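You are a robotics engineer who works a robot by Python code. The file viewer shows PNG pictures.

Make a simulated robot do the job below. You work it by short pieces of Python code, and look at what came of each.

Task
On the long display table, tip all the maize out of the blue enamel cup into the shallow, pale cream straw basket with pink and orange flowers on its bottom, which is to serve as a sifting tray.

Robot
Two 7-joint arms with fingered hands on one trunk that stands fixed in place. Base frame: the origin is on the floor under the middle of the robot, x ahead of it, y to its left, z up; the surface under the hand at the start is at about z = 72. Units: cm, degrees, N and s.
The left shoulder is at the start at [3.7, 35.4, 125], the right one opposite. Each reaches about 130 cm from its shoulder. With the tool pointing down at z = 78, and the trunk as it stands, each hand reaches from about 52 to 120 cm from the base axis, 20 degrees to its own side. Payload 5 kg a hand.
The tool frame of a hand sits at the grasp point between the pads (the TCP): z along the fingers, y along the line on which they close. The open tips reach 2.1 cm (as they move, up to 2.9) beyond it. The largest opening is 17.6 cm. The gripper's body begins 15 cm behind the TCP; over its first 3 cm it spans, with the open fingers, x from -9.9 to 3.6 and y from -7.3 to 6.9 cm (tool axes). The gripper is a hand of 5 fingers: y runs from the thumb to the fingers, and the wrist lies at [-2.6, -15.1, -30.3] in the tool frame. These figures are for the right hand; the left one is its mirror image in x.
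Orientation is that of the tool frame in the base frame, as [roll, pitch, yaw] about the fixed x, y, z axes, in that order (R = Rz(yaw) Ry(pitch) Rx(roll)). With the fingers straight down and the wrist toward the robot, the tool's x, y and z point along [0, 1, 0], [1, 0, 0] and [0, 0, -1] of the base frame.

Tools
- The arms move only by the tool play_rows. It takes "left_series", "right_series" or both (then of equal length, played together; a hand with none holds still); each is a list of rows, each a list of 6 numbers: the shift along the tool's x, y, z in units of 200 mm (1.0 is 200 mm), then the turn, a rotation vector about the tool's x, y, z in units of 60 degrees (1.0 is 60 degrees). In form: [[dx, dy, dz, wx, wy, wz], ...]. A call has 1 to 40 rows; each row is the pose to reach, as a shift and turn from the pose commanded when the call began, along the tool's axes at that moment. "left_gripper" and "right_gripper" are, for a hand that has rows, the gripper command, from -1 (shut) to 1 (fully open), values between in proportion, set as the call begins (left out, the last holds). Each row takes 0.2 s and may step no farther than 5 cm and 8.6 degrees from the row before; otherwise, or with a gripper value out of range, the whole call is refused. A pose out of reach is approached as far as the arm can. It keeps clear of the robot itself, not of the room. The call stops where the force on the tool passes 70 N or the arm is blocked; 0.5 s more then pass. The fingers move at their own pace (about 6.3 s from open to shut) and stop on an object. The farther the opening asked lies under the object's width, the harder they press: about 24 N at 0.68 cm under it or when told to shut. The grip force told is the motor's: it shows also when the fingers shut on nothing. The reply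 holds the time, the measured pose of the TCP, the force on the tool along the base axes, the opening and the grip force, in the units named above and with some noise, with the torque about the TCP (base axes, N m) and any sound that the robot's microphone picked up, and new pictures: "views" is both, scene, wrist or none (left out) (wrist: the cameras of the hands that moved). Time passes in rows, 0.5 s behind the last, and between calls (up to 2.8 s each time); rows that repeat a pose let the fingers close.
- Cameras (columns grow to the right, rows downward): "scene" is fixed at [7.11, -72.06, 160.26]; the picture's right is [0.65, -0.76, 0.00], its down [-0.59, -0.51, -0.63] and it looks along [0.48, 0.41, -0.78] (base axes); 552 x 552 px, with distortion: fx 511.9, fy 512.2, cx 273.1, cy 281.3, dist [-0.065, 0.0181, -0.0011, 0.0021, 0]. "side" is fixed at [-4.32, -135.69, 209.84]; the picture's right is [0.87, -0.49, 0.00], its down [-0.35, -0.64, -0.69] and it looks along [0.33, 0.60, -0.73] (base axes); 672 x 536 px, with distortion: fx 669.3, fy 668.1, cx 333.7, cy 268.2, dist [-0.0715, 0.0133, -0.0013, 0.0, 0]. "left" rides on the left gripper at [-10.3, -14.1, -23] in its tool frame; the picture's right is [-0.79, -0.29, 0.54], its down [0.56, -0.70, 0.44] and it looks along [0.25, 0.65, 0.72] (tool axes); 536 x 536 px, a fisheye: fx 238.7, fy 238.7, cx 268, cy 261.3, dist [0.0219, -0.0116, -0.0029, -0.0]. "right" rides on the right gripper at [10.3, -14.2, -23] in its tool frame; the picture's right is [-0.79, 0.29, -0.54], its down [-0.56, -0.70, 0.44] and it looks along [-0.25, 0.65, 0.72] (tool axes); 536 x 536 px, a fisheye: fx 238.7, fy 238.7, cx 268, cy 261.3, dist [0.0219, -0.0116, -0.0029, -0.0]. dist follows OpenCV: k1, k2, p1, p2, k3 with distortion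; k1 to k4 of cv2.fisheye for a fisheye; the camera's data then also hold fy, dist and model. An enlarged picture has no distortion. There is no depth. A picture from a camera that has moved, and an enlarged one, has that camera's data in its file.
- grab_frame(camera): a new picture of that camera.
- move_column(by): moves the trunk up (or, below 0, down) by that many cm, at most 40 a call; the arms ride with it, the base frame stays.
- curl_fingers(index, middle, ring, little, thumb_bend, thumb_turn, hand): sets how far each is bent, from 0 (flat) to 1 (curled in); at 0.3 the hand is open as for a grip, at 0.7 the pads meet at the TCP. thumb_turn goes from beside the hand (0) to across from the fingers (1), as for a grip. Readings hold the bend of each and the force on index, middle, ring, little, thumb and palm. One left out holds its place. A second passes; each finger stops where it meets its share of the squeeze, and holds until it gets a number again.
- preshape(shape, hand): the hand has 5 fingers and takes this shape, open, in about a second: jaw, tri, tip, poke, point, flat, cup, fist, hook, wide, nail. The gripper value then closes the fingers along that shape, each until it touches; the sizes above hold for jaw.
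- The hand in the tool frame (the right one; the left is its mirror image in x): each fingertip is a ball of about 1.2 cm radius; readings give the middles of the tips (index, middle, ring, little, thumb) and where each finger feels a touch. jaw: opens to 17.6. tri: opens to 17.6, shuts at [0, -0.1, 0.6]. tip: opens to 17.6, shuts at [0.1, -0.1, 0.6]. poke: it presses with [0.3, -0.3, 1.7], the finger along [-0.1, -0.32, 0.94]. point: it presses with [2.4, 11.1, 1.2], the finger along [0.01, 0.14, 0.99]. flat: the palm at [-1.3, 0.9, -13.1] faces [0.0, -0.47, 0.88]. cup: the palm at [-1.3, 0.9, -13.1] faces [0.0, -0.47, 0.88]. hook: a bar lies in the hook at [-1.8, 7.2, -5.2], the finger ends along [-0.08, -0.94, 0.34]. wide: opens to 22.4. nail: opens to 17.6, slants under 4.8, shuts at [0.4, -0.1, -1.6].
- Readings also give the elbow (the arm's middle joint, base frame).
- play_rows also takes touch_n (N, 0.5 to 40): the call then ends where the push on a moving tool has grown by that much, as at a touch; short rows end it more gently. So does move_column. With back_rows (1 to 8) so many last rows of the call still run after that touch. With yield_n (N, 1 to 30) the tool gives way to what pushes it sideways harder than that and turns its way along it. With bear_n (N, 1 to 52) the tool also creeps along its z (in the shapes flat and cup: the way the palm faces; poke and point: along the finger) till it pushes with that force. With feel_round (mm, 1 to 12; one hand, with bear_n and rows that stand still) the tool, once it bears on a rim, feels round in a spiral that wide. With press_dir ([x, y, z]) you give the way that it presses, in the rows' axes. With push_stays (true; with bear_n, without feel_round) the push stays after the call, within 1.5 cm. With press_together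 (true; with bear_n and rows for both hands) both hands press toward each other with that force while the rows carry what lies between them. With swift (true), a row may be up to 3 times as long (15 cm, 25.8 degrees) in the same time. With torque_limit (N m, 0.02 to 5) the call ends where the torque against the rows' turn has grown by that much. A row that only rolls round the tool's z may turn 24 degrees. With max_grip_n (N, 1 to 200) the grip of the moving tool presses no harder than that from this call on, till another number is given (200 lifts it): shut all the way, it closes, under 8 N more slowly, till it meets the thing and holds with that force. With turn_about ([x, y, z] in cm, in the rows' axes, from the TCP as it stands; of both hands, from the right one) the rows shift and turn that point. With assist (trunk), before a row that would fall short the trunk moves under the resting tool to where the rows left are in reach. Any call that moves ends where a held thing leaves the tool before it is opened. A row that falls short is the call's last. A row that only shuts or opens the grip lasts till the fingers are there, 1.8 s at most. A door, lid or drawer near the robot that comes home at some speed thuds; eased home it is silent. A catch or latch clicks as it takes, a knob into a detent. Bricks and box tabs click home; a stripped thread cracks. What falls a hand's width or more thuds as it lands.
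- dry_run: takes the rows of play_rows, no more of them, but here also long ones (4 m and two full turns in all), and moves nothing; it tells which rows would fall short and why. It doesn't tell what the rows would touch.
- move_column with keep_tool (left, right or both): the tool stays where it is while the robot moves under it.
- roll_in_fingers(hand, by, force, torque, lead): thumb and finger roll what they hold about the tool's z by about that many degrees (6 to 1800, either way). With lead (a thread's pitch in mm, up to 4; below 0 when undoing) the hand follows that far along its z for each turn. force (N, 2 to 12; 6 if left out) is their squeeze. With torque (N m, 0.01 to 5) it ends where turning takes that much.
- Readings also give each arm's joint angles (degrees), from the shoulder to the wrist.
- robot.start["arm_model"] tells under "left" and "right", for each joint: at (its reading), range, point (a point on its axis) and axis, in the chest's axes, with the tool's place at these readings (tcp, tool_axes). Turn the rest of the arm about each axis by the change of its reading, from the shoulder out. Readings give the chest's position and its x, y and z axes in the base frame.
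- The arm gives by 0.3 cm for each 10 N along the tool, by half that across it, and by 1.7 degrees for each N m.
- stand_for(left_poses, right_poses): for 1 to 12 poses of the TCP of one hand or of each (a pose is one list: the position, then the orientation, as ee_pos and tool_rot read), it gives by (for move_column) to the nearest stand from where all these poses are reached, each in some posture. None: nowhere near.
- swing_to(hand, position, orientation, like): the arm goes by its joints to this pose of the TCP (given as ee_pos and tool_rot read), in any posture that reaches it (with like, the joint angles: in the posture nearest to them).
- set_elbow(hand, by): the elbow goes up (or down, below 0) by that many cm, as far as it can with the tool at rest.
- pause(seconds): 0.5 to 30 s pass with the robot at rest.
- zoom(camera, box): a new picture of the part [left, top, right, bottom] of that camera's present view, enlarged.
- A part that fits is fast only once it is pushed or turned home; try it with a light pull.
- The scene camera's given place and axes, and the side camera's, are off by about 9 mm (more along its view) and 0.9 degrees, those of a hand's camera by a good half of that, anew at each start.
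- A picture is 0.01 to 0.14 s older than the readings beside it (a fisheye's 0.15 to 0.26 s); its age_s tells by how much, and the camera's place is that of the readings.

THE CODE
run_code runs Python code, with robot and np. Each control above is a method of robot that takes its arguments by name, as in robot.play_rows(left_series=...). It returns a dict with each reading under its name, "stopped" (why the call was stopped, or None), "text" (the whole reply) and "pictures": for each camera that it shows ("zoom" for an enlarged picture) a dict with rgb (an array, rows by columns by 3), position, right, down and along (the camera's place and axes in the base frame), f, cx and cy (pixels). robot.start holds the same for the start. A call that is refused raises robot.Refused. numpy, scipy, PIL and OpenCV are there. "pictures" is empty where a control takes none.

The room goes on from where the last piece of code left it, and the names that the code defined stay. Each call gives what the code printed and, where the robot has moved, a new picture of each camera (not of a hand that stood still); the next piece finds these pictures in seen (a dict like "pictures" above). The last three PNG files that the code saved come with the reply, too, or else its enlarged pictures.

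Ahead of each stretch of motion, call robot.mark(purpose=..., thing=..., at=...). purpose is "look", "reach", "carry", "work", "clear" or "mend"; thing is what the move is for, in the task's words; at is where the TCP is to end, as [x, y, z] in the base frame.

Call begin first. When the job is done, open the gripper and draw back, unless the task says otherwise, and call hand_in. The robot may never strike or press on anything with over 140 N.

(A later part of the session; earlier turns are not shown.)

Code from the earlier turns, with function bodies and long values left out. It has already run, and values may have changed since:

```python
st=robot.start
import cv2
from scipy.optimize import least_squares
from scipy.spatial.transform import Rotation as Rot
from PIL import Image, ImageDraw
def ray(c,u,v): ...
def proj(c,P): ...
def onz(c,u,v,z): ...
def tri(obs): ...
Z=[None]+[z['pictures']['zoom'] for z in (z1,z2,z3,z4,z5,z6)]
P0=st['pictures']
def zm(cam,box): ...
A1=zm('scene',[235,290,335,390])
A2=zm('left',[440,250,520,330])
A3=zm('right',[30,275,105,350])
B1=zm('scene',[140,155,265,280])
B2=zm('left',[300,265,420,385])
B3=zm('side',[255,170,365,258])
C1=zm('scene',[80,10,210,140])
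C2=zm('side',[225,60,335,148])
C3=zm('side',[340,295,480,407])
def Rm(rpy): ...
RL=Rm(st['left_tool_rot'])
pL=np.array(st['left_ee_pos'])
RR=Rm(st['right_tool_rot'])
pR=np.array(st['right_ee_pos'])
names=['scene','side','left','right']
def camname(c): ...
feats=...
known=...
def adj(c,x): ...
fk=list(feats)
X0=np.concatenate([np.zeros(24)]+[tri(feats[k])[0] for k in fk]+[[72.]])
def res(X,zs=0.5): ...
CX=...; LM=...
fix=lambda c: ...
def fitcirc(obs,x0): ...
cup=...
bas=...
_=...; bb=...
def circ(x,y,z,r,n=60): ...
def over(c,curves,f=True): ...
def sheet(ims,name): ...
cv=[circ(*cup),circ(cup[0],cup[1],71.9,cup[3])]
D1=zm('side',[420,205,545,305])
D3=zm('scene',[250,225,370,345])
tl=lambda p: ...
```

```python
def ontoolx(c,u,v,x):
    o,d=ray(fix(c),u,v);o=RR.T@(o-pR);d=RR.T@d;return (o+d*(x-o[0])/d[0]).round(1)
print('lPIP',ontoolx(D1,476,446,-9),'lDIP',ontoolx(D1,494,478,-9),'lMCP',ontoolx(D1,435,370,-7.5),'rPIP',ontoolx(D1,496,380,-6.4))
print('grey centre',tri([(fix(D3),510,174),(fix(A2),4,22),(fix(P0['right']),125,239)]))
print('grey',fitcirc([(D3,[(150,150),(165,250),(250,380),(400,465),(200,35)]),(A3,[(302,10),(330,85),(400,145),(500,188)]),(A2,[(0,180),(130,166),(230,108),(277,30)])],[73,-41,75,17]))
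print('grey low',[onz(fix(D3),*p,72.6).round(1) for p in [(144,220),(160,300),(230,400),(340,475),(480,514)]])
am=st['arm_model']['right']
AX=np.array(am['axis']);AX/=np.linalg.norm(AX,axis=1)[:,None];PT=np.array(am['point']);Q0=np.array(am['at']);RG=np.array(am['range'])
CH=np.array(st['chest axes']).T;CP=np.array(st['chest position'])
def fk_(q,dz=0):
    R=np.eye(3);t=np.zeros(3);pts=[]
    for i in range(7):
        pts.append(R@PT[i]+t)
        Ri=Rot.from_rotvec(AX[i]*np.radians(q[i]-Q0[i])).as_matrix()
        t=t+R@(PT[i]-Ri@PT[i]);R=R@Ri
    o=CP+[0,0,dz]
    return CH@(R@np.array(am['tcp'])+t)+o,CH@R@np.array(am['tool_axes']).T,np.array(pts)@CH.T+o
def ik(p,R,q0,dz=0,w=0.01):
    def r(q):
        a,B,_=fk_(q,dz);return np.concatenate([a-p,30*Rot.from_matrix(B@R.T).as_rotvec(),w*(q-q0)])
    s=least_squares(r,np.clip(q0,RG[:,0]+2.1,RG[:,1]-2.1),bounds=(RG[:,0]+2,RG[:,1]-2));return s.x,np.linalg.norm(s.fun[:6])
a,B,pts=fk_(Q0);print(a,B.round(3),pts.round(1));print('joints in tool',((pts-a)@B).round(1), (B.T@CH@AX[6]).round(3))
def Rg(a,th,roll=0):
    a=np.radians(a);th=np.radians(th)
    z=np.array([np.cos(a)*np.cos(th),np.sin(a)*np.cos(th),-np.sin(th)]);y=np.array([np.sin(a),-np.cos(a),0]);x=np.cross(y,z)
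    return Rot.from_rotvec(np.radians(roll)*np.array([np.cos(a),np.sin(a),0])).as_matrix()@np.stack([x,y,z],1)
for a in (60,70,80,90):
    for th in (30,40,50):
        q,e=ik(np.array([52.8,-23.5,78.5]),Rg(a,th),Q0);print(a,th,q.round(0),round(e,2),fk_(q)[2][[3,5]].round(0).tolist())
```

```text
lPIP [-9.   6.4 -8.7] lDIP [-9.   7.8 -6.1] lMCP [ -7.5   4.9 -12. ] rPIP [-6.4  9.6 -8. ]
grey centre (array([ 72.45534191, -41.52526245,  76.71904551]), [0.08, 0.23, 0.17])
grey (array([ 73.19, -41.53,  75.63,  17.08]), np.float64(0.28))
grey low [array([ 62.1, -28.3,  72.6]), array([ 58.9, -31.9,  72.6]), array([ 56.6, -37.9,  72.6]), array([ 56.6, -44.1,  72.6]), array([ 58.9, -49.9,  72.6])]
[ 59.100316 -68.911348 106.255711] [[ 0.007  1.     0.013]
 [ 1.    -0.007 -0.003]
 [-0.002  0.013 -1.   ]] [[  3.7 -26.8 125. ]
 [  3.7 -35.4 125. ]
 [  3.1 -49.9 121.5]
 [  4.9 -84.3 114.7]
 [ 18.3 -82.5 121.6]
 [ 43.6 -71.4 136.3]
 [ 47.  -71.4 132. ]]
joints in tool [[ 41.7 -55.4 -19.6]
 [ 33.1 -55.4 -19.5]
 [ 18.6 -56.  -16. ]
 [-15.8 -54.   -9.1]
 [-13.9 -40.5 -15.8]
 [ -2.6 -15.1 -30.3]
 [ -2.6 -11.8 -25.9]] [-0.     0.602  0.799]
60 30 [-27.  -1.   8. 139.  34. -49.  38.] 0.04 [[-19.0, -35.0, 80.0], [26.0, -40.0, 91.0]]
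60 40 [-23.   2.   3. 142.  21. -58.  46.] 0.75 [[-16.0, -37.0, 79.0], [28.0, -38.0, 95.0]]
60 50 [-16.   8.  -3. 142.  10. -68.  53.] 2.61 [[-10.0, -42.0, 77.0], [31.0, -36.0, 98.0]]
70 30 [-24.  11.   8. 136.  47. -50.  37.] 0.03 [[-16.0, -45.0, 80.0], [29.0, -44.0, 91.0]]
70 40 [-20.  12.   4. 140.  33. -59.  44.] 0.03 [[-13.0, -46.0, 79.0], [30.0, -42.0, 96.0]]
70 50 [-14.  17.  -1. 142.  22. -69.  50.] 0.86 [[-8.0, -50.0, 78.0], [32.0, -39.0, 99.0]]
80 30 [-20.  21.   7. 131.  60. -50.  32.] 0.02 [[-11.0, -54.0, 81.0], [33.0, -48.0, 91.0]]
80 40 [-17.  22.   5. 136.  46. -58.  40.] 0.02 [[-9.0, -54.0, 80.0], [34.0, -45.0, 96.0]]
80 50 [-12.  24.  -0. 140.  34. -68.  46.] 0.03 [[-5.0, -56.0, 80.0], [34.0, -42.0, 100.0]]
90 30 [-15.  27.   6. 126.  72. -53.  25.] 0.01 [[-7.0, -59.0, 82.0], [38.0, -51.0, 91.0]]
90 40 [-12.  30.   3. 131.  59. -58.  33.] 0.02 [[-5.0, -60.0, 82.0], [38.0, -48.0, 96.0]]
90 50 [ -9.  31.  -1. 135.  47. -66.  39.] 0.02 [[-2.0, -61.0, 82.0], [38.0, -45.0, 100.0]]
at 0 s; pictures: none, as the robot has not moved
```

```python
from scipy.spatial.transform import Slerp
TZ=71.9
def handpts(op):
    # balls (x,y,z,r) in the tool frame at opening op
    out=[];yt=op/2+1.25
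    F=[(1.1,[(4.5,-13),(7.5,-6.5),(9.1,-2.2),(9.95,.55)]),(-1.9,[(5.7,-12.5),(11,-7.4),(10.8,-2.5),(10.05,.7)]),
       (-4.8,[(5,-13),(9.9,-7.8),(10.3,-3.2),(10.1,0)]),(-7.5,[(3.8,-13),(6.7,-8.6),(8.1,-6),(9.85,-3.15)]),
       (0.2,[(-5,-17),(-7.3,-9),(-9,-3.2),(-10.15,.35)])]
    for i,(x,J) in enumerate(F):
        J=np.array(J);v=J-J[0];L=np.linalg.norm(v[-1]);y=-yt if i==4 else yt
        d=np.arcsin((y-J[0,0])/L)-np.arctan2(v[-1,0],v[-1,1]);c,s=np.cos(d),np.sin(d)
        J=J[0]+np.stack([c*v[:,0]+s*v[:,1],-s*v[:,0]+c*v[:,1]],1)
        rr=[3,2.2,1.5,1.25] if i==4 else [1.8,1.5,1.35,1.2]
        for k in range(3):
            for t in np.linspace(0,1,5):out.append([x,*(J[k]*(1-t)+J[k+1]*t),rr[k]*(1-t)+rr[k+1]*t])
    for x in (1.5,-1.5,-4.5,-7.5):
        for t in np.linspace(0,1,4):out.append([x,3-8*t,-14-6*t,2.6])
    out+=[[-2.6,-9,-22,6],[-2.6,-15.1,-30.3,7],[10.3,-14.2,-23,3.5]]
    return np.array(out)
OB={'grey':(73.2,-41.5,17.2,76.5),'mat':(69.4,-5.8,16.8,75.8),'basket':(55.7,-62.1,9.95,75.9),'b2':(55.5,-84,9,77)}
def clear(p,R,op,withcup=True):
    H=handpts(op);W=H[:,:3]@R.T+p;r=H[:,3];o={}
    def sd(a,b):return np.hypot(np.maximum(a,0),np.maximum(b,0))+np.minimum(np.maximum(a,b),0)
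    o['table']=(sd(47.6-W[:,0],W[:,2]-TZ)-r).min()
    for k,(x,y,rad,top) in OB.items():o[k]=(sd(np.hypot(W[:,0]-x,W[:,1]-y)-rad,W[:,2]-top)-r).min()
    if withcup:
        o['cup']=(sd(np.hypot(W[:,0]-cup[0],W[:,1]-cup[1])-4,W[:,2]-80.85)-r).min()
        hd=np.array([np.cos(np.radians(-92)),np.sin(np.radians(-92))])
        HP=np.array([[*(cup[:2]+hd*a),z] for a,z in[(4.5,79.4),(5.5,79.3),(6.5,79),(7.2,78),(7.2,77),(7.2,76),(6.8,75),(5.5,74.3),(4.5,74)]])
        o['handle']=(np.linalg.norm(W[:,None]-HP[None],axis=2).min(1)-r-.6).min()
    return {k:round(float(v),1) for k,v in o.items()}
def grasp(a,th,z,c=0.6,side=0):
    A=np.radians(a);return np.array([cup[0]-c*np.cos(A)+side*np.sin(A),cup[1]-c*np.sin(A)-side*np.cos(A),z]),Rg(a,th)
for a in (65,70,75,80):
    for th,z in ((32,79.1),(36,78.8),(40,78.4),(45,78.2)):
        print(a,th,clear(*grasp(a,th,z,side=-.3),10.6),clear(*grasp(a,th,z),7.2)['handle'])
```

```text
65 32 {'table': 0.6, 'grey': 0.1, 'mat': 5.0, 'basket': 11.8, 'b2': 33.5, 'cup': 0.8, 'handle': 1.5} 0.5
65 36 {'table': 0.7, 'grey': 0.1, 'mat': 4.7, 'basket': 12.1, 'b2': 33.7, 'cup': 0.8, 'handle': 1.5} 0.5
65 40 {'table': 0.7, 'grey': 0.1, 'mat': 4.5, 'basket': 12.5, 'b2': 33.9, 'cup': 0.8, 'handle': 1.6} 0.6
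65 45 {'table': 1.0, 'grey': 0.2, 'mat': 4.4, 'basket': 13.2, 'b2': 34.4, 'cup': 0.8, 'handle': 1.7} 0.7
70 32 {'table': 0.6, 'grey': -0.3, 'mat': 4.5, 'basket': 11.1, 'b2': 33.0, 'cup': 0.8, 'handle': 1.9} 0.9
70 36 {'table': 0.7, 'grey': -0.3, 'mat': 4.3, 'basket': 11.5, 'b2': 33.2, 'cup': 0.8, 'handle': 1.9} 1.0
70 40 {'table': 0.7, 'grey': -0.3, 'mat': 4.0, 'basket': 11.9, 'b2': 33.4, 'cup': 0.8, 'handle': 2.0} 1.1
70 45 {'table': 1.0, 'grey': -0.2, 'mat': 3.9, 'basket': 12.6, 'b2': 33.9, 'cup': 0.8, 'handle': 2.1} 1.0
75 32 {'table': 0.6, 'grey': -0.6, 'mat': 4.1, 'basket': 10.6, 'b2': 32.0, 'cup': 0.8, 'handle': 2.3} 1.4
75 36 {'table': 0.7, 'grey': -0.6, 'mat': 3.9, 'basket': 11.0, 'b2': 32.5, 'cup': 0.8, 'handle': 2.4} 1.5
75 40 {'table': 0.7, 'grey': -0.6, 'mat': 3.6, 'basket': 11.4, 'b2': 32.9, 'cup': 0.8, 'handle': 2.5} 1.5
75 45 {'table': 1.0, 'grey': -0.5, 'mat': 3.4, 'basket': 12.2, 'b2': 33.5, 'cup': 0.8, 'handle': 2.5} 1.5
80 32 {'table': 0.6, 'grey': -0.8, 'mat': 3.8, 'basket': 10.2, 'b2': 30.1, 'cup': 0.8, 'handle': 2.9} 2.0
80 36 {'table': 0.7, 'grey': -0.8, 'mat': 3.5, 'basket': 10.7, 'b2': 31.4, 'cup': 0.8, 'handle': 2.9} 2.0
80 40 {'table': 0.7, 'grey': -0.8, 'mat': 3.2, 'basket': 11.1, 'b2': 32.0, 'cup': 0.8, 'handle': 3.0} 2.0
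80 45 {'table': 1.0, 'grey': -0.6, 'mat': 3.0, 'basket': 11.9, 'b2': 32.9, 'cup': 0.8, 'handle': 3.1} 2.1
at 0 s; pictures: none, as the robot has not moved
```

```python
last=st
def cur():return np.array(last['right_ee_pos'],float),Rm(last['right_tool_rot'])
def rows(poses,base=None):
    p0,R0=base or cur()
    return [[*(R0.T@(p-p0)/20).tolist(),*(np.degrees(Rot.from_matrix(R0.T@R).as_rotvec())/60).tolist()] for p,R in poses]
def ease(n):
    t=np.arange(1,n+1)/n;return .5-.5*np.cos(np.pi*t)
def bez(P,t):
    P=[np.array(p,float) for p in P]
    while len(P)>1:P=[a*(1-t)+b*t for a,b in zip(P,P[1:])]
    return P[0]
def slerp(A,B,t):return Slerp([0,1],Rot.from_matrix([A,B]))(min(max(t,0),1)).as_matrix()
def steps(poses,base=None):
    L=[base or cur()]+poses
    return max(np.linalg.norm(a[0]-b[0]) for a,b in zip(L,L[1:])).round(2),max(np.degrees(Rot.from_matrix(a[1].T@b[1]).magnitude()) for a,b in zip(L,L[1:])).round(2)
def show(r):
    for k in ['stopped','clock','right_ee_pos','right_tool_rot','right_force','right_ft_torque','right_opening','right_finger_force','right_finger forces','right_fingertips','right_joint angles','right_elbow','chest position']:print(k,r.get(k))
    for k in r:
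        if k not in st:print(k,r[k])
A_,TH=62,34
pg,RG_=grasp(A_,TH,79.0,c=0.8,side=-.15)
hd=np.array([np.cos(np.radians(A_)),np.sin(np.radians(A_)),0])
pp=pg-3.5*hd+[0,0,6.5]
print(pg,pp)
for t in np.linspace(0,1,6):print(round(t,1),clear(pp+(pg-pp)*t,RG_,10.2))
p0,R0=cur()
path=[(bez([p0,p0+[-5,15,-3],pp-7*hd+[0,0,8],pp],t),slerp(R0,RG_,t*1.05)) for t in ease(20)]
print(steps(path),[min(clear(p,R,12).values()) for p,R in path])
print(robot.dry_run(right_series=rows(path+[(pg,RG_)]))['text'])
```

```text
[ 52.28198061 -24.17593734  79.        ] [ 50.63883014 -27.26625391  85.5       ]
0.0 {'table': 7.1, 'grey': 3.8, 'mat': 11.9, 'basket': 13.7, 'b2': 32.4, 'cup': 3.0, 'handle': 2.1}
0.2 {'table': 5.8, 'grey': 2.9, 'mat': 10.6, 'basket': 13.2, 'b2': 32.5, 'cup': 2.1, 'handle': 1.6}
0.4 {'table': 4.5, 'grey': 2.2, 'mat': 9.3, 'basket': 12.7, 'b2': 32.8, 'cup': 1.6, 'handle': 1.7}
0.6 {'table': 3.2, 'grey': 1.6, 'mat': 8.0, 'basket': 12.4, 'b2': 33.0, 'cup': 1.2, 'handle': 1.5}
0.8 {'table': 1.9, 'grey': 0.9, 'mat': 6.6, 'basket': 12.3, 'b2': 33.4, 'cup': 0.9, 'handle': 1.4}
1.0 {'table': 0.6, 'grey': 0.4, 'mat': 5.3, 'basket': 12.2, 'b2': 33.8, 'cup': 0.8, 'handle': 1.4}
(np.float64(4.21), np.float64(5.1)) [26.9, 26.8, 26.5, 25.9, 25.2, 24.1, 22.7, 20.9, 19.0, 17.0, 15.0, 12.9, 10.9, 9.0, 7.3, 5.4, 4.0, 3.3, 3.0, 3.0]
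right hand would fall short: row 10, 11, 12, 13, 14, 15, 16, 17, 18, 19, 20, 21 (row 10: joint 4 at its end (1 is at the shoulder); short by 1.2 cm and 1.0 degrees; another posture of the arm reaches the last pose; with assist the robot looks for a place from which the rows are in reach)
right fingertips at the last pose, as now bent (base frame): [[61.5, -28.1, 79.7], [60.8, -29.5, 77.1], [59.8, -31.5, 75.1], [57.6, -35.0, 74.6], [43.4, -19.3, 78.8]]
at 0 s; pictures: scene, side
```

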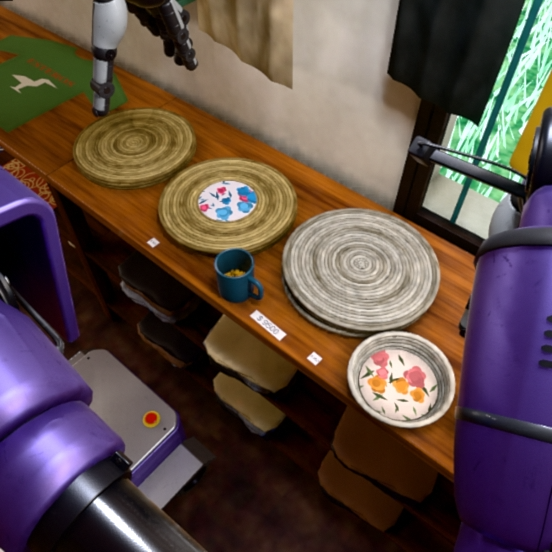

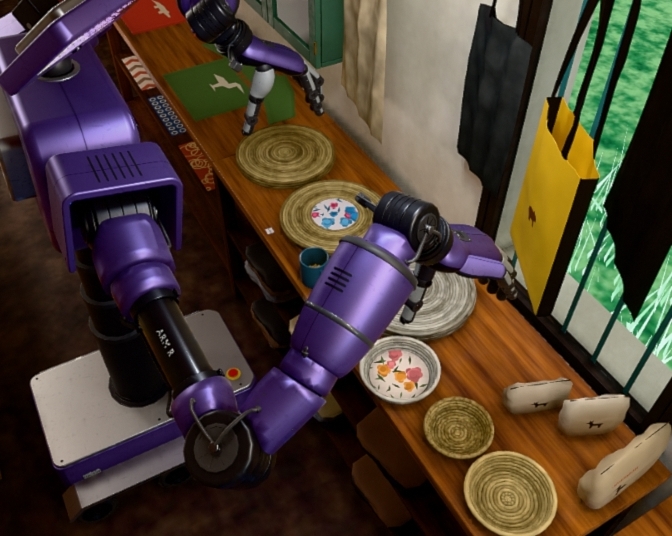

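```python
AXT=np.array([0,.602,.799]);AXT/=np.linalg.norm(AXT)
def hp(R):
    v=R@AXT;return np.degrees(np.arctan2(v[1],v[0])),np.degrees(np.arcsin(-v[2]))
def Hf(h,p,r):return Rot.from_euler('xyz',[-r,p,h],degrees=True).as_matrix()
def setgrip(p,R,c):
    global h0,pt0,K,cb,ca,chd
    h0,pt0=hp(R);K=Hf(h0,pt0,0).T@R
    cb=R.T@(np.array([c[0],c[1],TZ])-p);ca=R.T@np.array([0,0,1.]);chd=R.T@np.array([np.cos(np.radians(-92)),np.sin(np.radians(-92)),0])
setgrip(pg,RG_,cup);print(h0,pt0)
def pourR(h,p,r):return Hf(h,p,r)@K
def lipof(R):
    e=R@ca;d=np.array([0,0,-1.])+e*e[2];d/=max(np.linalg.norm(d),1e-6)
    return R@cb+8.95*e+4*d,e
def cuppts(p,R):
    e=R@ca;u=R@chd;v=np.cross(e,u);b=p+R@cb;t=np.linspace(0,2*np.pi,25)
    L=[b+h*e+4*(np.outer(np.cos(t),u)+np.outer(np.sin(t),v)) for h in np.linspace(0,8.95,10)]
    return np.concatenate(L+[np.array([b+7.8*u+h*e for h in (2.5,4,6,7)])])
def cupclear(p,R):
    W=cuppts(p,R);rr=np.hypot(W[:,0]-55.7,W[:,1]+62.1)
    g=np.where(rr<7.3,72.8,np.where(rr<10,75.9,TZ));g=np.where(np.hypot(W[:,0]-73.2,W[:,1]+41.5)<17.3,76.7,g);g=np.where(np.hypot(W[:,0]-55.5,W[:,1]+84)<9,77,g)
    return round(float((W[:,2]-g).min()),1)
def pourpose(r,H=20,back=3.0):
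    p=np.interp(r,[0,60,110,150,175],[pt0,22,12,4,0]);R=pourR(H,p,r);l,e=lipof(R);tilt=np.degrees(np.arccos(e[2]))
    u=e[:2]/np.linalg.norm(e[:2]);z=np.interp(tilt,[45,60,75,90,100,120,150],[85,82.5,79.9,77.6,77,76.7,77])
    return np.array([*(bas[:2]-back*u),z])-l,R
for r in range(60,176,10):
    p,R=pourpose(r);e=R@ca;print(r,p.round(1),'tilt',np.degrees(np.arccos(e[2])).round(0),'dir',np.degrees(np.arctan2(e[1],e[0])).round(0),clear(p,R,7.6,False),cupclear(p,R))
pa,Ra=pourpose(60)
carry=[(bez([pg,pg+[0,0,12],pa+[0,15,6],pa],t),pourR(h0+(20-h0)*t,pt0+(22-pt0)*max(0,(t-.5)/.5)**2,60*max(0,(t-.5)/.5)**2)) for t in ease(20)]
full=path+[(pp+(pg-pp)*t,RG_) for t in ease(4)]+carry+[pourpose(r) for r in range(65,171,5)]
for dz in (10,15,20):
    q=Q0.copy();print('dz',dz)
    for i,(p,R) in enumerate(full):
        q,e=ik(p-[1.2,0,-.8],R,q,dz)
        if i%6==5 or e>.3:print(i,q.round(0),round(e,2),fk_(q,dz)[2][3].round(0))
print('bag',tri([(fix(P0['right']),263,165),(fix(P0['side']),510,226)]),tri([(fix(P0['right']),367,160),(fix(P0['side']),532,214)]))
```

```text
19.73496668951712 26.52673820922449
60 [ 59.6 -68.2  86. ] tilt 54.0 dir 128.0 {'table': 9.4, 'grey': 12.7, 'mat': 43.7, 'basket': 5.4, 'b2': 7.2} 2.9
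70 [ 59.6 -67.6  85.1] tilt 64.0 dir 131.0 {'table': 8.3, 'grey': 11.4, 'mat': 42.5, 'basket': 4.3, 'b2': 6.4} 2.9
80 [ 59.5 -67.   84. ] tilt 73.0 dir 133.0 {'table': 7.1, 'grey': 10.0, 'mat': 41.2, 'basket': 3.1, 'b2': 5.7} 2.3
90 [ 59.2 -66.3  83. ] tilt 83.0 dir 136.0 {'table': 6.2, 'grey': 8.7, 'mat': 40.0, 'basket': 2.2, 'b2': 5.3} 2.0
100 [ 58.8 -65.6  82.1] tilt 92.0 dir 138.0 {'table': 5.5, 'grey': 7.5, 'mat': 38.9, 'basket': 1.5, 'b2': 5.2} 1.8
110 [ 58.4 -64.9  81.9] tilt 102.0 dir 141.0 {'table': 5.7, 'grey': 6.7, 'mat': 38.0, 'basket': 1.7, 'b2': 5.3} 2.1
120 [ 57.9 -64.3  81.9] tilt 111.0 dir 144.0 {'table': 6.1, 'grey': 6.2, 'mat': 36.7, 'basket': 2.1, 'b2': 5.6} 2.7
130 [ 57.4 -63.7  81.7] tilt 120.0 dir 147.0 {'table': 6.5, 'grey': 5.7, 'mat': 35.0, 'basket': 2.5, 'b2': 6.0} 3.4
140 [ 56.8 -63.1  81.6] tilt 129.0 dir 152.0 {'table': 7.1, 'grey': 5.2, 'mat': 33.6, 'basket': 3.1, 'b2': 6.5} 4.0
150 [ 56.3 -62.6  81.5] tilt 138.0 dir 158.0 {'table': 7.4, 'grey': 4.8, 'mat': 32.4, 'basket': 3.4, 'b2': 7.0} 4.1
160 [ 55.8 -62.2  81.2] tilt 145.0 dir 168.0 {'table': 6.3, 'grey': 4.5, 'mat': 31.5, 'basket': 2.4, 'b2': 7.5} 4.2
170 [ 55.4 -62.   80.9] tilt 151.0 dir -179.0 {'table': 4.3, 'grey': 4.3, 'mat': 31.0, 'basket': 0.5, 'b2': 8.0} 4.2
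dz 10
5 [-14.  60.  33. 131.  64. -78.  32.] 0.0 [ -0. -80. 112.]
9 [-19.  42.  28. 142.  55. -72.  45.] 0.91 [ -7. -70. 101.]
10 [-21.  37.  25. 142.  53. -68.  44.] 2.03 [-10. -66.  98.]
11 [-23.  31.  23. 142.  51. -63.  44.] 2.61 [-12. -62.  96.]
12 [-26.  25.  20. 142.  48. -59.  43.] 2.63 [-15. -58.  94.]
13 [-28.  20.  17. 142.  45. -55.  42.] 2.16 [-18. -53.  94.]
14 [-30.  15.  14. 142.  42. -52.  42.] 1.35 [-20. -49.  93.]
15 [-31.  11.  13. 142.  39. -50.  42.] 0.39 [-21. -46.  93.]
17 [-32.   8.  10. 140.  38. -46.  41.] 0.0 [-22. -43.  93.]
23 [-30.   5.   4. 132.  35. -40.  36.] 0.0 [-21. -40.  92.]
29 [-28.   8.   9. 137.  37. -47.  41.] 0.0 [-19. -43.  91.]
35 [-25.  28.  29. 126.  67. -48.  31.] 0.01 [-14. -60.  95.]
41 [-22.  36.  36. 109.  89. -48. -35.] 0.0 [-11. -66.  98.]
47 [-22.  30.  35. 110.  92. -47. -68.] 0.0 [-12. -62.  96.]
53 [ -23.   20.   36.  112.   96.  -46. -109.] 0.0 [-15. -54.  93.]
59 [ -24.    9.   37.  112.  102.  -51. -151.] 0.0 [-16. -45.  90.]
63 [ -12.   -7.   51.  112.   90.  -71. -170.] 2.16 [ -8. -32.  86.]
64 [ -16.   -4.   47.  115.   90.  -65. -170.] 4.19 [-11. -34.  87.]
65 [ -21.    0.   41.  117.   90.  -57. -170.] 6.1 [-14. -38.  88.]
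dz 15
5 [-16.  57.  30. 130.  60. -74.  30.] 0.0 [ -2. -78. 115.]
11 [-27.  27.  19. 142.  43. -60.  42.] 0.46 [-16. -59. 100.]
17 [-33.  10.   8. 135.  39. -39.  38.] 0.0 [-23. -44.  98.]
23 [-30.   7.   2. 126.  37. -33.  34.] 0.0 [-21. -42.  97.]
29 [-29.   9.   7. 132.  38. -40.  39.] 0.0 [-20. -44.  97.]
35 [-27.  31.  24. 122.  69. -40.  28.] 0.01 [-15. -62. 102.]
41 [-23.  36.  31. 105.  93. -43. -42.] 0.0 [-11. -67. 104.]
47 [-23.  30.  32. 106.  96. -44. -75.] 0.0 [-12. -62. 101.]
53 [ -23.   19.   33.  107.  100.  -46. -116.] 0.0 [-14. -53.  97.]
59 [ -22.    8.   36.  107.  104.  -52. -159.] 0.0 [-15. -44.  95.]
62 [ -11.   -7.   51.  107.   90.  -71. -170.] 2.05 [ -7. -32.  91.]
63 [ -14.   -5.   47.  109.   90.  -67. -170.] 4.09 [ -9. -34.  92.]
64 [ -18.   -1.   42.  111.   90.  -60. -170.] 6.05 [-12. -37.  93.]
65 [ -24.    4.   36.  114.   90.  -50. -170.] 7.87 [-16. -41.  95.]
dz 20
5 [-18.  54.  27. 128.  57. -70.  28.] 0.0 [ -4. -77. 118.]
11 [-29.  24.  16. 138.  41. -55.  39.] 0.0 [-17. -57. 105.]
17 [-33.  11.   6. 129.  42. -33.  34.] 0.0 [-23. -45. 104.]
23 [-30.   9.   1. 119.  41. -27.  30.] 0.0 [-20. -43. 102.]
29 [-29.  10.   5. 126.  41. -34.  34.] 0.0 [-20. -44. 102.]
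35 [-28.  32.  19. 117.  72. -34.  22.] 0.01 [-15. -63. 108.]
41 [-22.  35.  28. 101.  96. -42. -49.] 0.0 [-11. -65. 108.]
47 [-21.  28.  30. 101.  99. -43. -82.] 0.0 [-12. -60. 104.]
53 [ -21.   17.   32.  101.  102.  -47. -124.] 0.0 [-13. -52. 101.]
59 [ -20.    7.   36.  100.  106.  -54. -165.] 0.0 [-14. -43.  99.]
61 [  -9.   -7.   51.  101.   90.  -72. -170.] 1.94 [ -5. -32.  96.]
62 [ -12.   -5.   48.  103.   90.  -68. -170.] 3.99 [ -8. -34.  96.]
63 [ -16.   -3.   44.  106.   90.  -63. -170.] 5.97 [-10. -36.  97.]
64 [ -20.    2.   38.  108.   90.  -55. -170.] 7.85 [-14. -39.  98.]
65 [ -26.    8.   30.  111.   90.  -42. -170.] 9.54 [-18. -44. 101.]
bag (array([ 85.26375309, -58.39570827, 105.97770656]), [0.11, 0.11]) (array([ 78.68588051, -68.76306127, 120.88603432]), [0.03, 0.03])
at 0 s; pictures: none, as the robot has not moved
```

```python
robot.mark(purpose='reach',thing='blue enamel cup',at=pg.round(1).tolist())
last=robot.move_column(by=14,keep_tool='both');show(last);print(last['left_ee_pos'],last['left_elbow'])
p0,R0=cur()
def appr(n=20):
    L=[]
    for t in ease(n):
        th=90+(TH-90)*min(1,1-(1-t)**1.5);a=90+(A_-90)*t**1.4
        L.append((bez([p0,p0+[-2,14,-6],pp-7*hd+[1,0,6],pp],t),Rg(a,th)))
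    return L
path=appr()
print(steps(path),[min(clear(p,R,12).values()) for p,R in path])
seq=path+[(pg,RG_)]+carry[3::4]+[pourpose(r) for r in range(70,171,10)]
print(len(seq),robot.dry_run(right_series=rows(seq))['text'])
```

```text
stopped None
clock 2.6
right_ee_pos [60.4, -69.21, 105.45]
right_tool_rot [-179.8, 0.2, 89.6]
right_force [-0.1, -0.1, -0.2]
right_ft_torque [0.01, -0.04, -0.03]
right_opening 17.57
right_finger_force 0.0
right_finger forces [0.1, 0.1, 0.1, 0.0, 0.0, 0.1]
right_fingertips [[1.09, 9.95, 0.56], [-1.86, 10.07, 0.69], [-4.8, 10.08, 0.01], [-7.47, 9.85, -3.14], [0.0, -10.14, 0.34]]
right_joint angles [-15.1, 68.6, 27.9, 119.5, 64.1, -73.3, 19.3]
right_elbow [0.84, -82.43, 122.3]
chest position [2.41, 0.12, 139.06]
[56.21, -1.17, 110.54] [50.56, 46.06, 147.13]
(np.float64(4.3), np.float64(5.43)) [26.9, 26.7, 26.1, 25.1, 23.9, 22.3, 20.5, 18.2, 16.2, 14.3, 12.4, 10.6, 8.8, 7.2, 5.9, 4.9, 3.9, 3.3, 3.0, 3.0]
37 every row is in reach
right fingertips at the last pose, as now bent (base frame): [[59.1, -52.8, 78.2], [59.0, -52.2, 81.1], [58.2, -51.3, 83.9], [54.9, -50.2, 86.2], [52.8, -71.4, 82.7]]
at 3 s; pictures: scene, side
```

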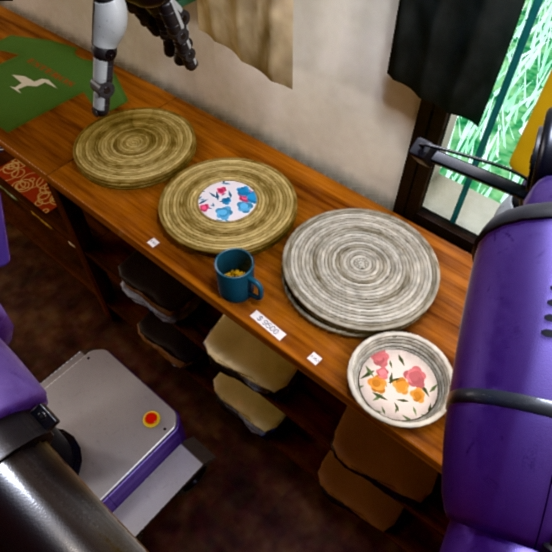

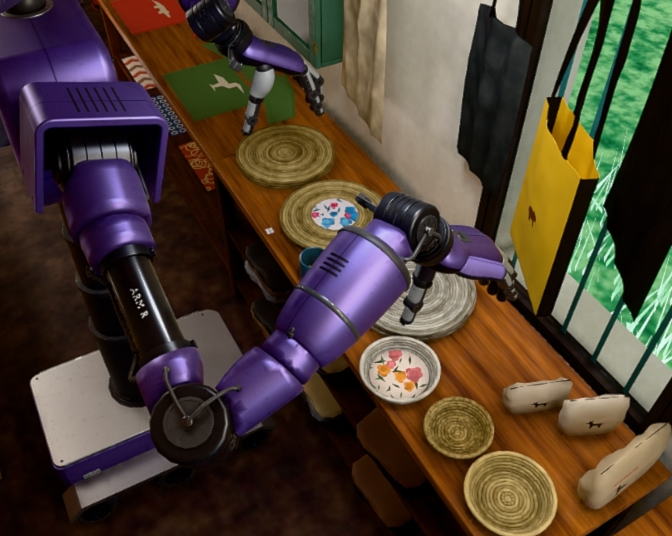

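```python
gv=lambda w:w/17.6*2-1
robot.mark(purpose='reach',thing='blue enamel cup',at=pg.round(1).tolist())
last=robot.play_rows(right_series=rows(path),right_gripper=gv(10.2));show(last)
print(pp,Rot.from_matrix(RG_).as_euler('xyz',degrees=True))
```

```text
stopped None
clock 7.7
right_ee_pos [50.65, -27.14, 85.54]
right_tool_rot [179.4, -55.9, 62.7]
right_force [-0.6, 0.0, -0.2]
right_ft_torque [0.02, -0.01, -0.03]
right_opening 10.12
right_finger_force 0.0
right_finger forces [0.0, 0.0, 0.1, 0.0, 0.0, 0.0]
right_fingertips [[1.05, 6.41, 0.65], [-1.89, 6.36, 0.59], [-4.74, 6.54, 0.02], [-7.54, 6.78, -2.14], [-0.01, -6.45, 0.53]]
right_joint angles [-34.0, 12.3, 5.4, 133.5, 36.2, -37.3, 42.2]
right_elbow [-22.62, -46.22, 97.07]
chest position [2.33, -0.06, 139.19]
right joints allow a turn about the tool's z of [60.0, -310.0]
[ 50.63883014 -27.26625391  85.5       ] [180. -56.  62.]
at 8 s; pictures: scene, right, side
```

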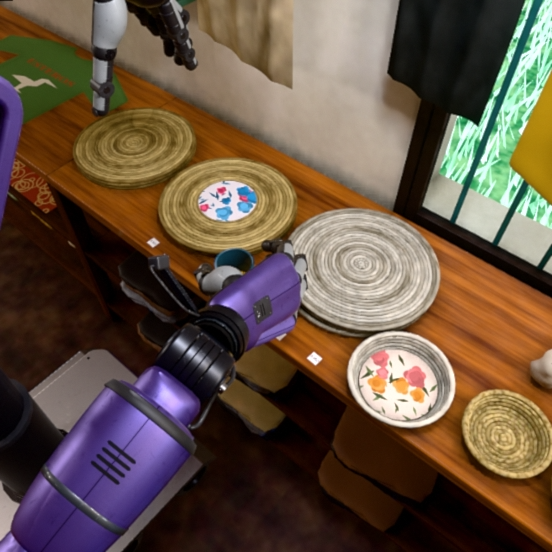

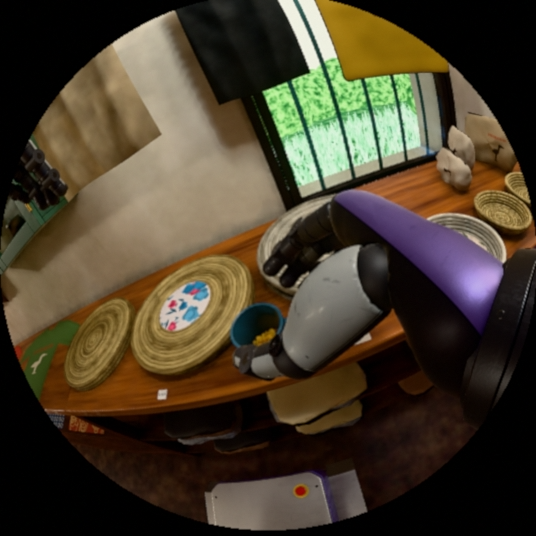

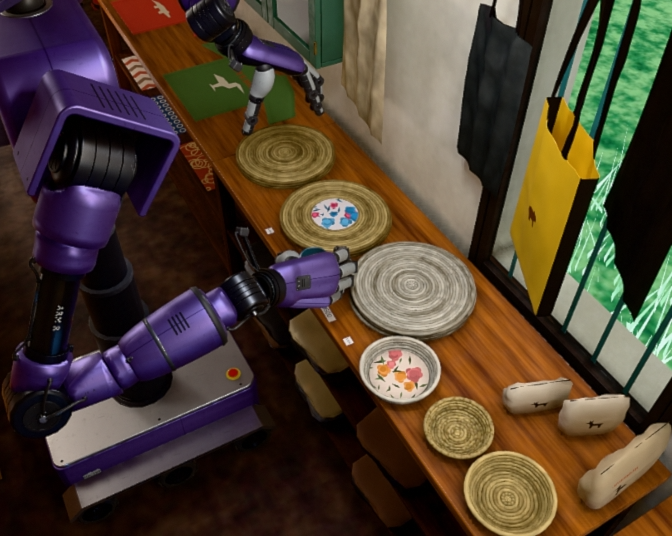

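```python
def fixn(c,n):
    x=CX[n].copy()
    if n=='right':
        D=cur()[1]@RR.T;x=np.concatenate([D@x[:3],D@x[3:]])
    return adj(c,x)
def zf(cam,box):return fixn(zm(cam,box),cam)
def balls(c,im,P,r=1.2):
    d=ImageDraw.Draw(im)
    for i,p in enumerate(P):
        v=p-c['position'];v/=np.linalg.norm(v);a=np.cross(v,[0,0,1.]);a/=np.linalg.norm(a);b=np.cross(v,a);t=np.linspace(0,2*np.pi,24)
        rr=r if np.isscalar(r) else r[i]
        d.line([tuple(x) for x in proj(c,p+rr*(np.outer(np.cos(t),a)+np.outer(np.sin(t),b)))],fill=(0,255,0))
    return im
p,R=cur();tips=np.array(last['right_fingertips'])@R.T+p
E1=zf('right',[205,235,355,385]);E2=zf('left',[395,240,505,350]);E3=zf('side',[290,235,390,315])
sheet([balls(c,over(c,cv+[circ(73.2,-41.5,75.6,17.1)],False),tips) for c in (E1,E2,E3)],'ov.png')
```

```text
at 8 s; pictures: ov.png
```

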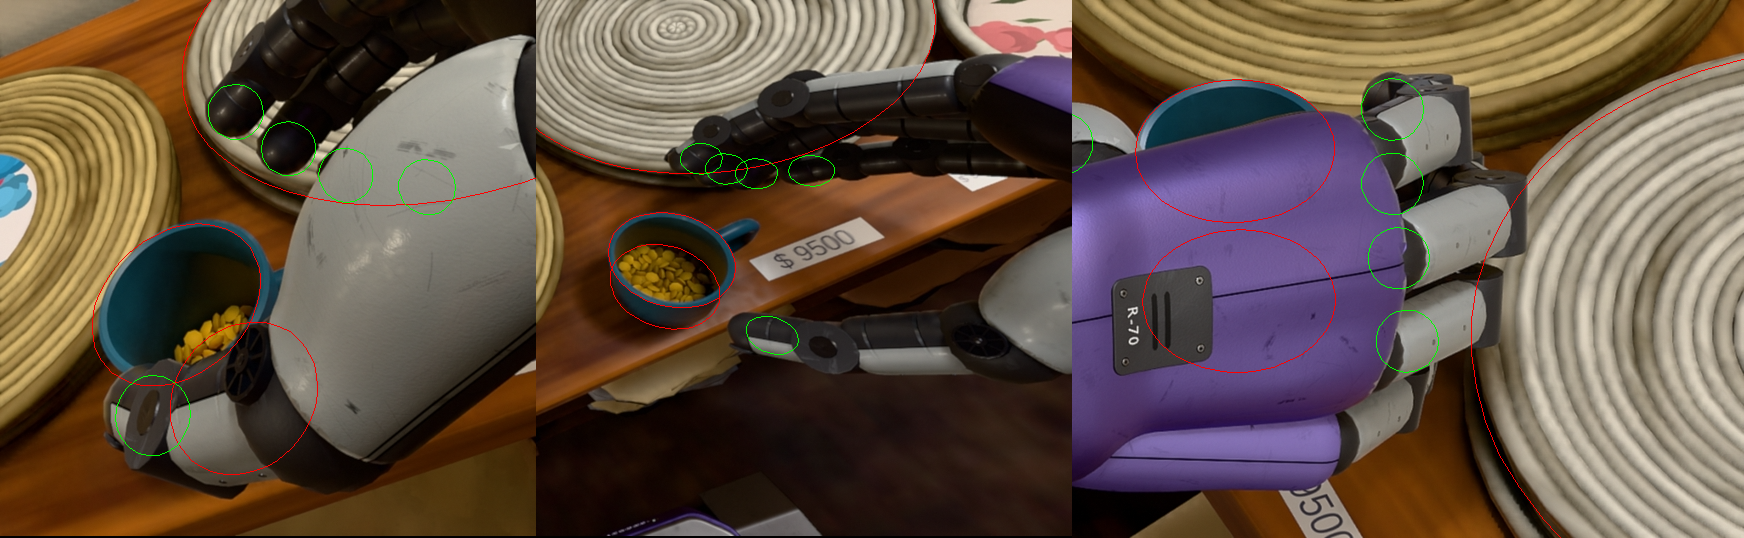

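```python
def rimpts(c,cen,angs,rmax=130):
    hsv=cv2.cvtColor(c['rgb'],cv2.COLOR_RGB2HSV);m=(hsv[...,0]>85)&(hsv[...,0]<112)&(hsv[...,1]>70)&(hsv[...,2]>35);o=[]
    for a in np.radians(angs):
        rs=np.arange(20,rmax,.5);u=cen[0]+rs*np.cos(a);v=cen[1]-rs*np.sin(a);k=np.where(m[np.round(v).astype(int),np.round(u).astype(int)])[0]
        if len(k):o.append((u[k[-1]],v[k[-1]]))
    return o
rp=rimpts(E1,(185,300),range(80,215,10));print(np.round(rp))
for z in (80.3,80.8,81.3):
    W=np.array([onz(E1,u,v,z) for u,v in rp]);s=least_squares(lambda x:np.linalg.norm(W[:,:2]-x,axis=1)-4,cup[:2]);print(z,s.x.round(2),np.abs(s.fun).max().round(2))
print('thumb by left cam',onz(E2,755-536,332,tips[4][2]).round(2),tips[4].round(2))
print('index by left cam',onz(E2,686-536,156,tips[0][2]).round(2),tips[0].round(2))
print('little by left cam',onz(E2,798-536,170,tips[3][2]).round(2),tips[3].round(2))
E4=zf('right',[135,265,275,405])
im=over(E4,[np.array([LM[k] for k in('e1','e2','e4','e3','e1')])],False);balls(E4,im,[LM[k] for k in('f1','f2','f3')],.4)
im2=over(E2,[np.array([LM[k] for k in('l1','l2','l4','l3','l1')])],False)
H=handpts(10.2);im3=balls(E3,over(E3,[],False),(H[:,:3]@R.T+p)[30:60:2],H[30:60:2,3])
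sheet([im,im2,im3],'ov.png')
```

```text
[[199. 221.]
 [185. 223.]
 [172. 227.]
 [161. 233.]
 [150. 240.]
 [141. 247.]
 [134. 258.]
 [127. 267.]
 [120. 276.]
 [114. 287.]
 [104. 300.]
 [100. 315.]
 [ 99. 331.]
 [103. 348.]]
80.3 [ 53.24 -23.79] 0.25
80.8 [ 52.77 -24.  ] 0.23
81.3 [ 52.3  -24.22] 0.21
thumb by left cam [ 45.65 -23.16  85.2 ] [ 45.15 -23.75  85.2 ]
index by left cam [ 57.58 -28.61  86.08] [ 56.84 -29.13  86.08]
little by left cam [ 54.34 -35.1   80.54] [ 53.88 -35.62  80.54]
at 8 s; pictures: ov.png
```

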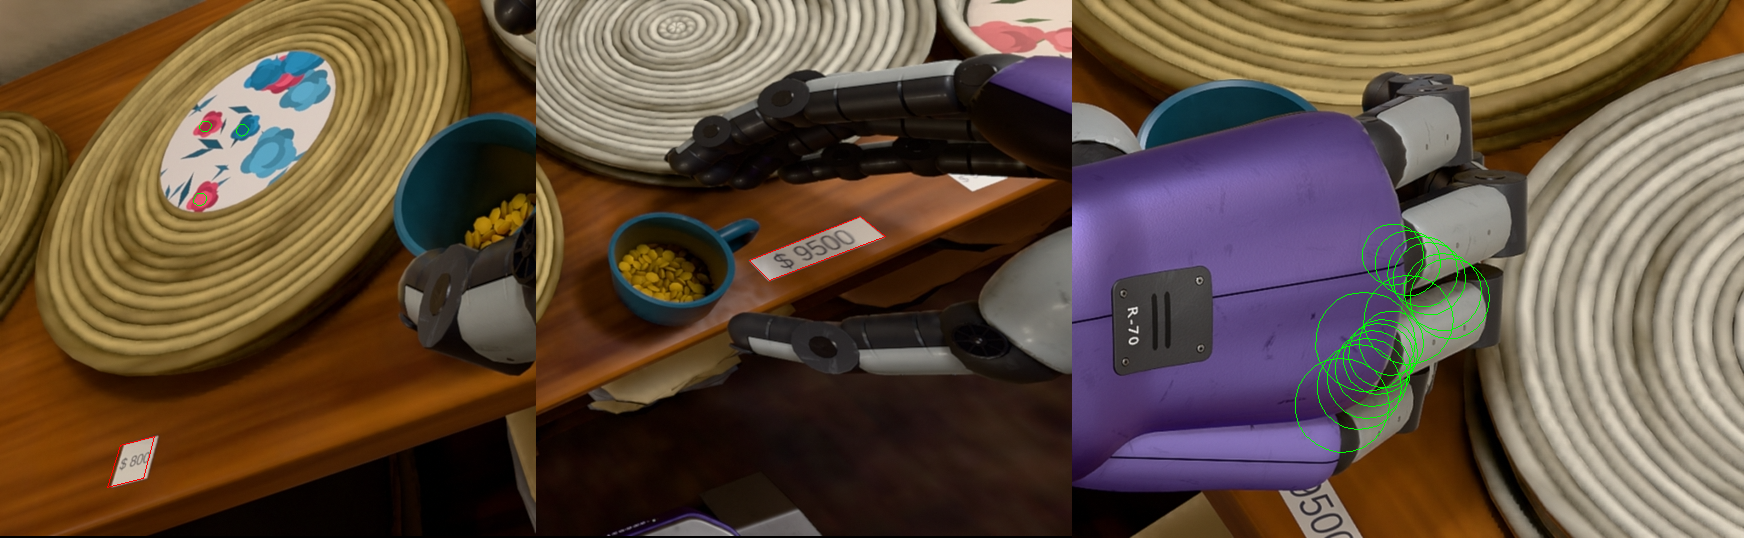

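```python
cup0=cup.copy();OFF=np.array([-.15,-.48])
cup[:2]=cup0[:2]+OFF
pg,RG_=grasp(A_,TH,78.75,c=0.35,side=-.15)
p0,R0=cur()
path=[(bez([p0,pg-1.5*hd+[-.35,.2,3],pg],t),slerp(R0,RG_,t)) for t in np.linspace(0,1,11)[1:]]
robot.mark(purpose='reach',thing='blue enamel cup',at=pg.round(1).tolist())
last=robot.play_rows(right_series=rows(path),touch_n=4);show(last);print(pg)
p,R=cur();tips=np.array(last['right_fingertips'])@R.T+p
E1=zf('right',[195,225,345,375]);E2=zf('left',[400,260,490,350]);E3=zf('side',[290,245,390,325])
sheet([over(c,[],False) for c in (E1,E2,E3)],'ov.png')
```

```text
stopped None
clock 11.2
right_ee_pos [52.2, -24.2, 78.82]
right_tool_rot [-179.4, -56.2, 61.4]
right_force [-0.4, 0.4, -0.2]
right_ft_torque [-0.02, -0.04, -0.07]
right_opening 10.12
right_finger_force 0.1
right_finger forces [0.0, 0.1, 0.4, 0.1, 0.0, 0.0]
right_fingertips [[1.05, 6.41, 0.65], [-1.89, 6.36, 0.59], [-4.79, 6.34, 0.0], [-7.54, 6.78, -2.14], [-0.01, -6.45, 0.53]]
right_joint angles [-31.5, 12.6, -0.9, 125.2, 31.5, -29.8, 44.0]
right_elbow [-20.81, -46.32, 95.96]
chest position [2.53, -0.07, 139.14]
right_touch [None, None, [-5.22, 9.7, -3.95], None, None]
right joints allow a turn about the tool's z of [50.0, -300.0]
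[ 52.34324281 -24.25861092  78.75      ]
at 11 s; pictures: scene, right, side, ov.png
```

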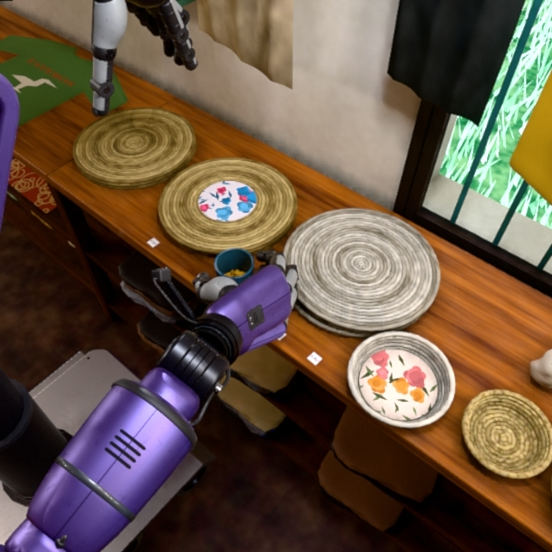

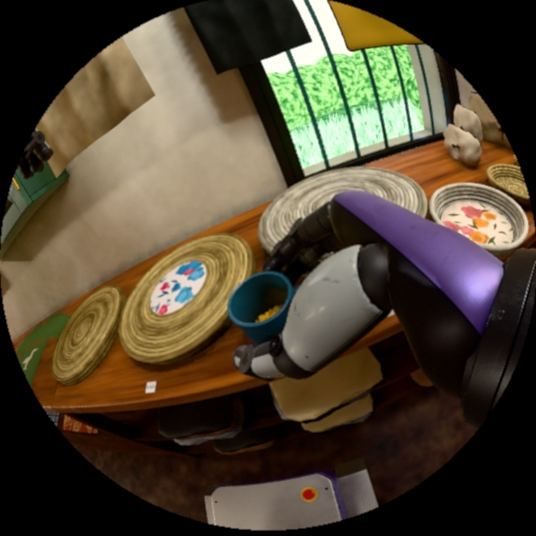

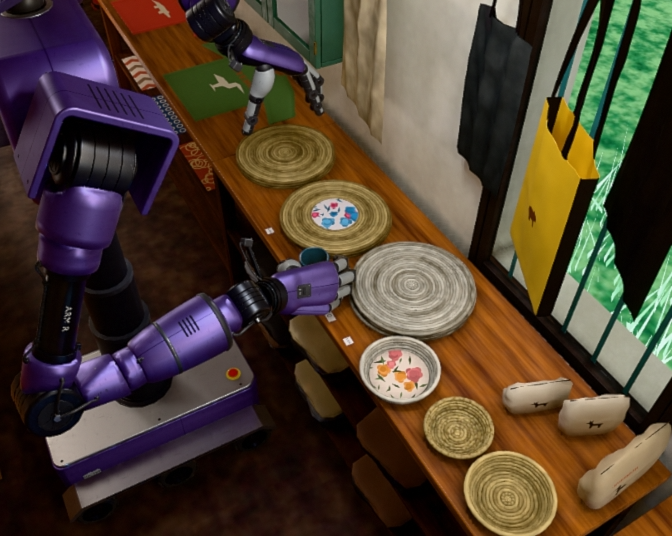

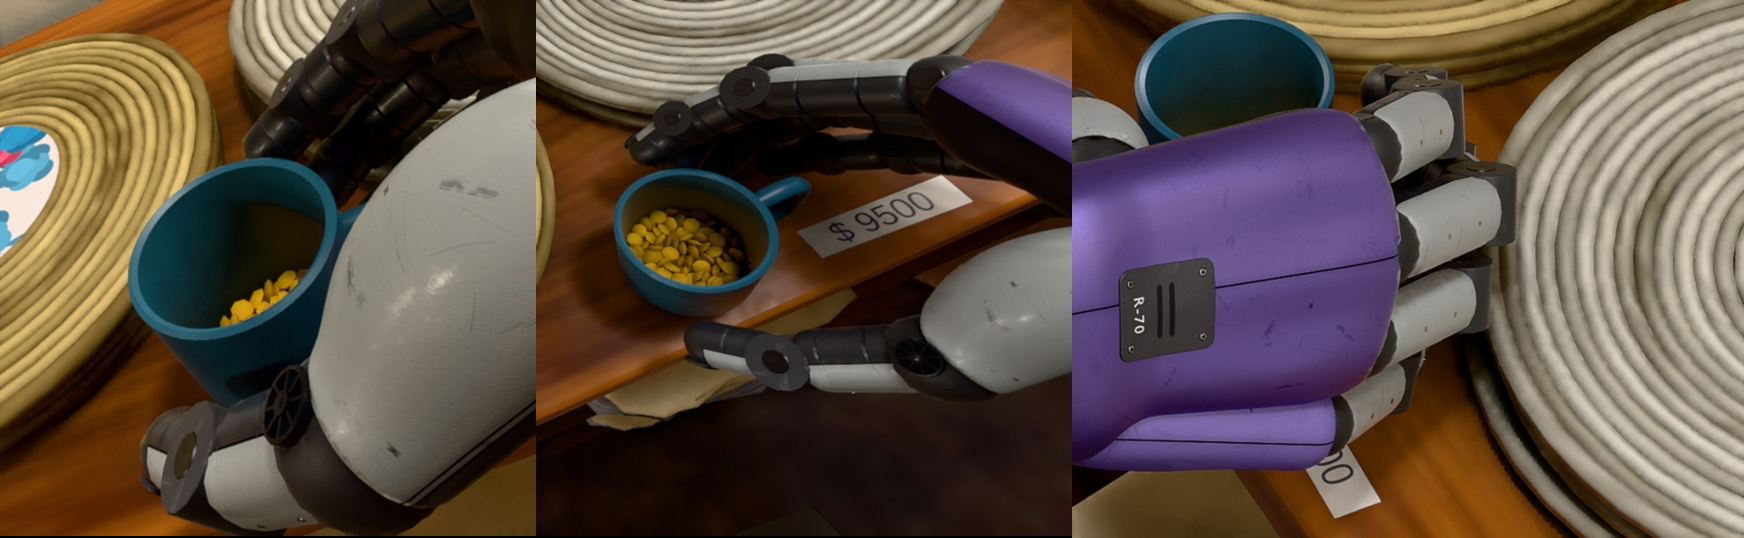

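```python
W=np.array([onz(E1,u,v,80.8) for u,v in [(128,275),(265,157),(338,215),(205,341),(165,200),(300,292)]])
s=least_squares(lambda x:np.linalg.norm(W[:,:2]-x[:2],axis=1)-x[2],[*cup[:2],4]);print(s.x.round(2),s.fun.round(2))
d=np.array([*s.x[:2],0])-p;print('forward',d@hd,'side',d[:2]@R[:2,1])
if abs(d[:2]@R[:2,1])<.5 and -.2<d@hd<.9:
    robot.mark(purpose='reach',thing='blue enamel cup',at=pg.round(1).tolist())
    last=robot.play_rows(right_series=[[0]*6],right_gripper=gv(6.8));show(last)
    E1=zf('right',[195,225,345,375]);E2=zf('left',[400,260,490,350]);E3=zf('scene',[185,225,305,345])
    sheet([over(c,[],False) for c in (E1,E2,E3)],'ov.png')
```

```text
[ 53.03 -23.79   4.08] [-0.04 -0.01  0.04  0.07  0.02 -0.08]
forward 0.7498890000941418 side 0.5356647740884494
at 11 s; pictures: none, as the robot has not moved
```

```python
robot.mark(purpose='reach',thing='blue enamel cup',at=pg.round(1).tolist())
last=robot.play_rows(right_series=[[0]*6],right_gripper=gv(6.8));show(last)
E1=zf('right',[195,225,345,375]);E2=zf('left',[400,260,490,350]);E3=zf('scene',[185,225,305,345])
sheet([over(c,[],False) for c in (E1,E2,E3)],'ov.png')
```

```text
stopped None
clock 12.7
right_ee_pos [52.23, -24.23, 78.8]
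right_tool_rot [-179.5, -56.2, 61.5]
right_force [1.0, -0.3, 0.6]
right_ft_torque [-0.05, 0.02, 0.02]
right_opening 6.99
right_finger_force 12.6
right_finger forces [9.7, 7.2, 0.0, 0.0, 16.5, 0.0]
right_fingertips [[1.13, 4.75, 0.71], [-1.93, 4.73, 0.69], [-4.78, 4.19, 0.0], [-7.53, 4.55, -2.13], [0.03, -5.01, 0.55]]
right_joint angles [-31.5, 12.6, -0.9, 125.2, 31.5, -30.0, 44.1]
right_elbow [-20.8, -46.13, 95.89]
chest position [2.56, -0.06, 139.14]
left_mean force [0.1, 0.02, -0.25]
right_mean force [-0.1, 0.12, 0.08]
right_touch [[1.08, 3.76, 0.64], [-2.06, 3.77, 0.75], None, None, [0.07, -3.97, 0.46]]
right joints allow a turn about the tool's z of [50.0, -300.0]
at 13 s; pictures: scene, right, side, ov.png
```

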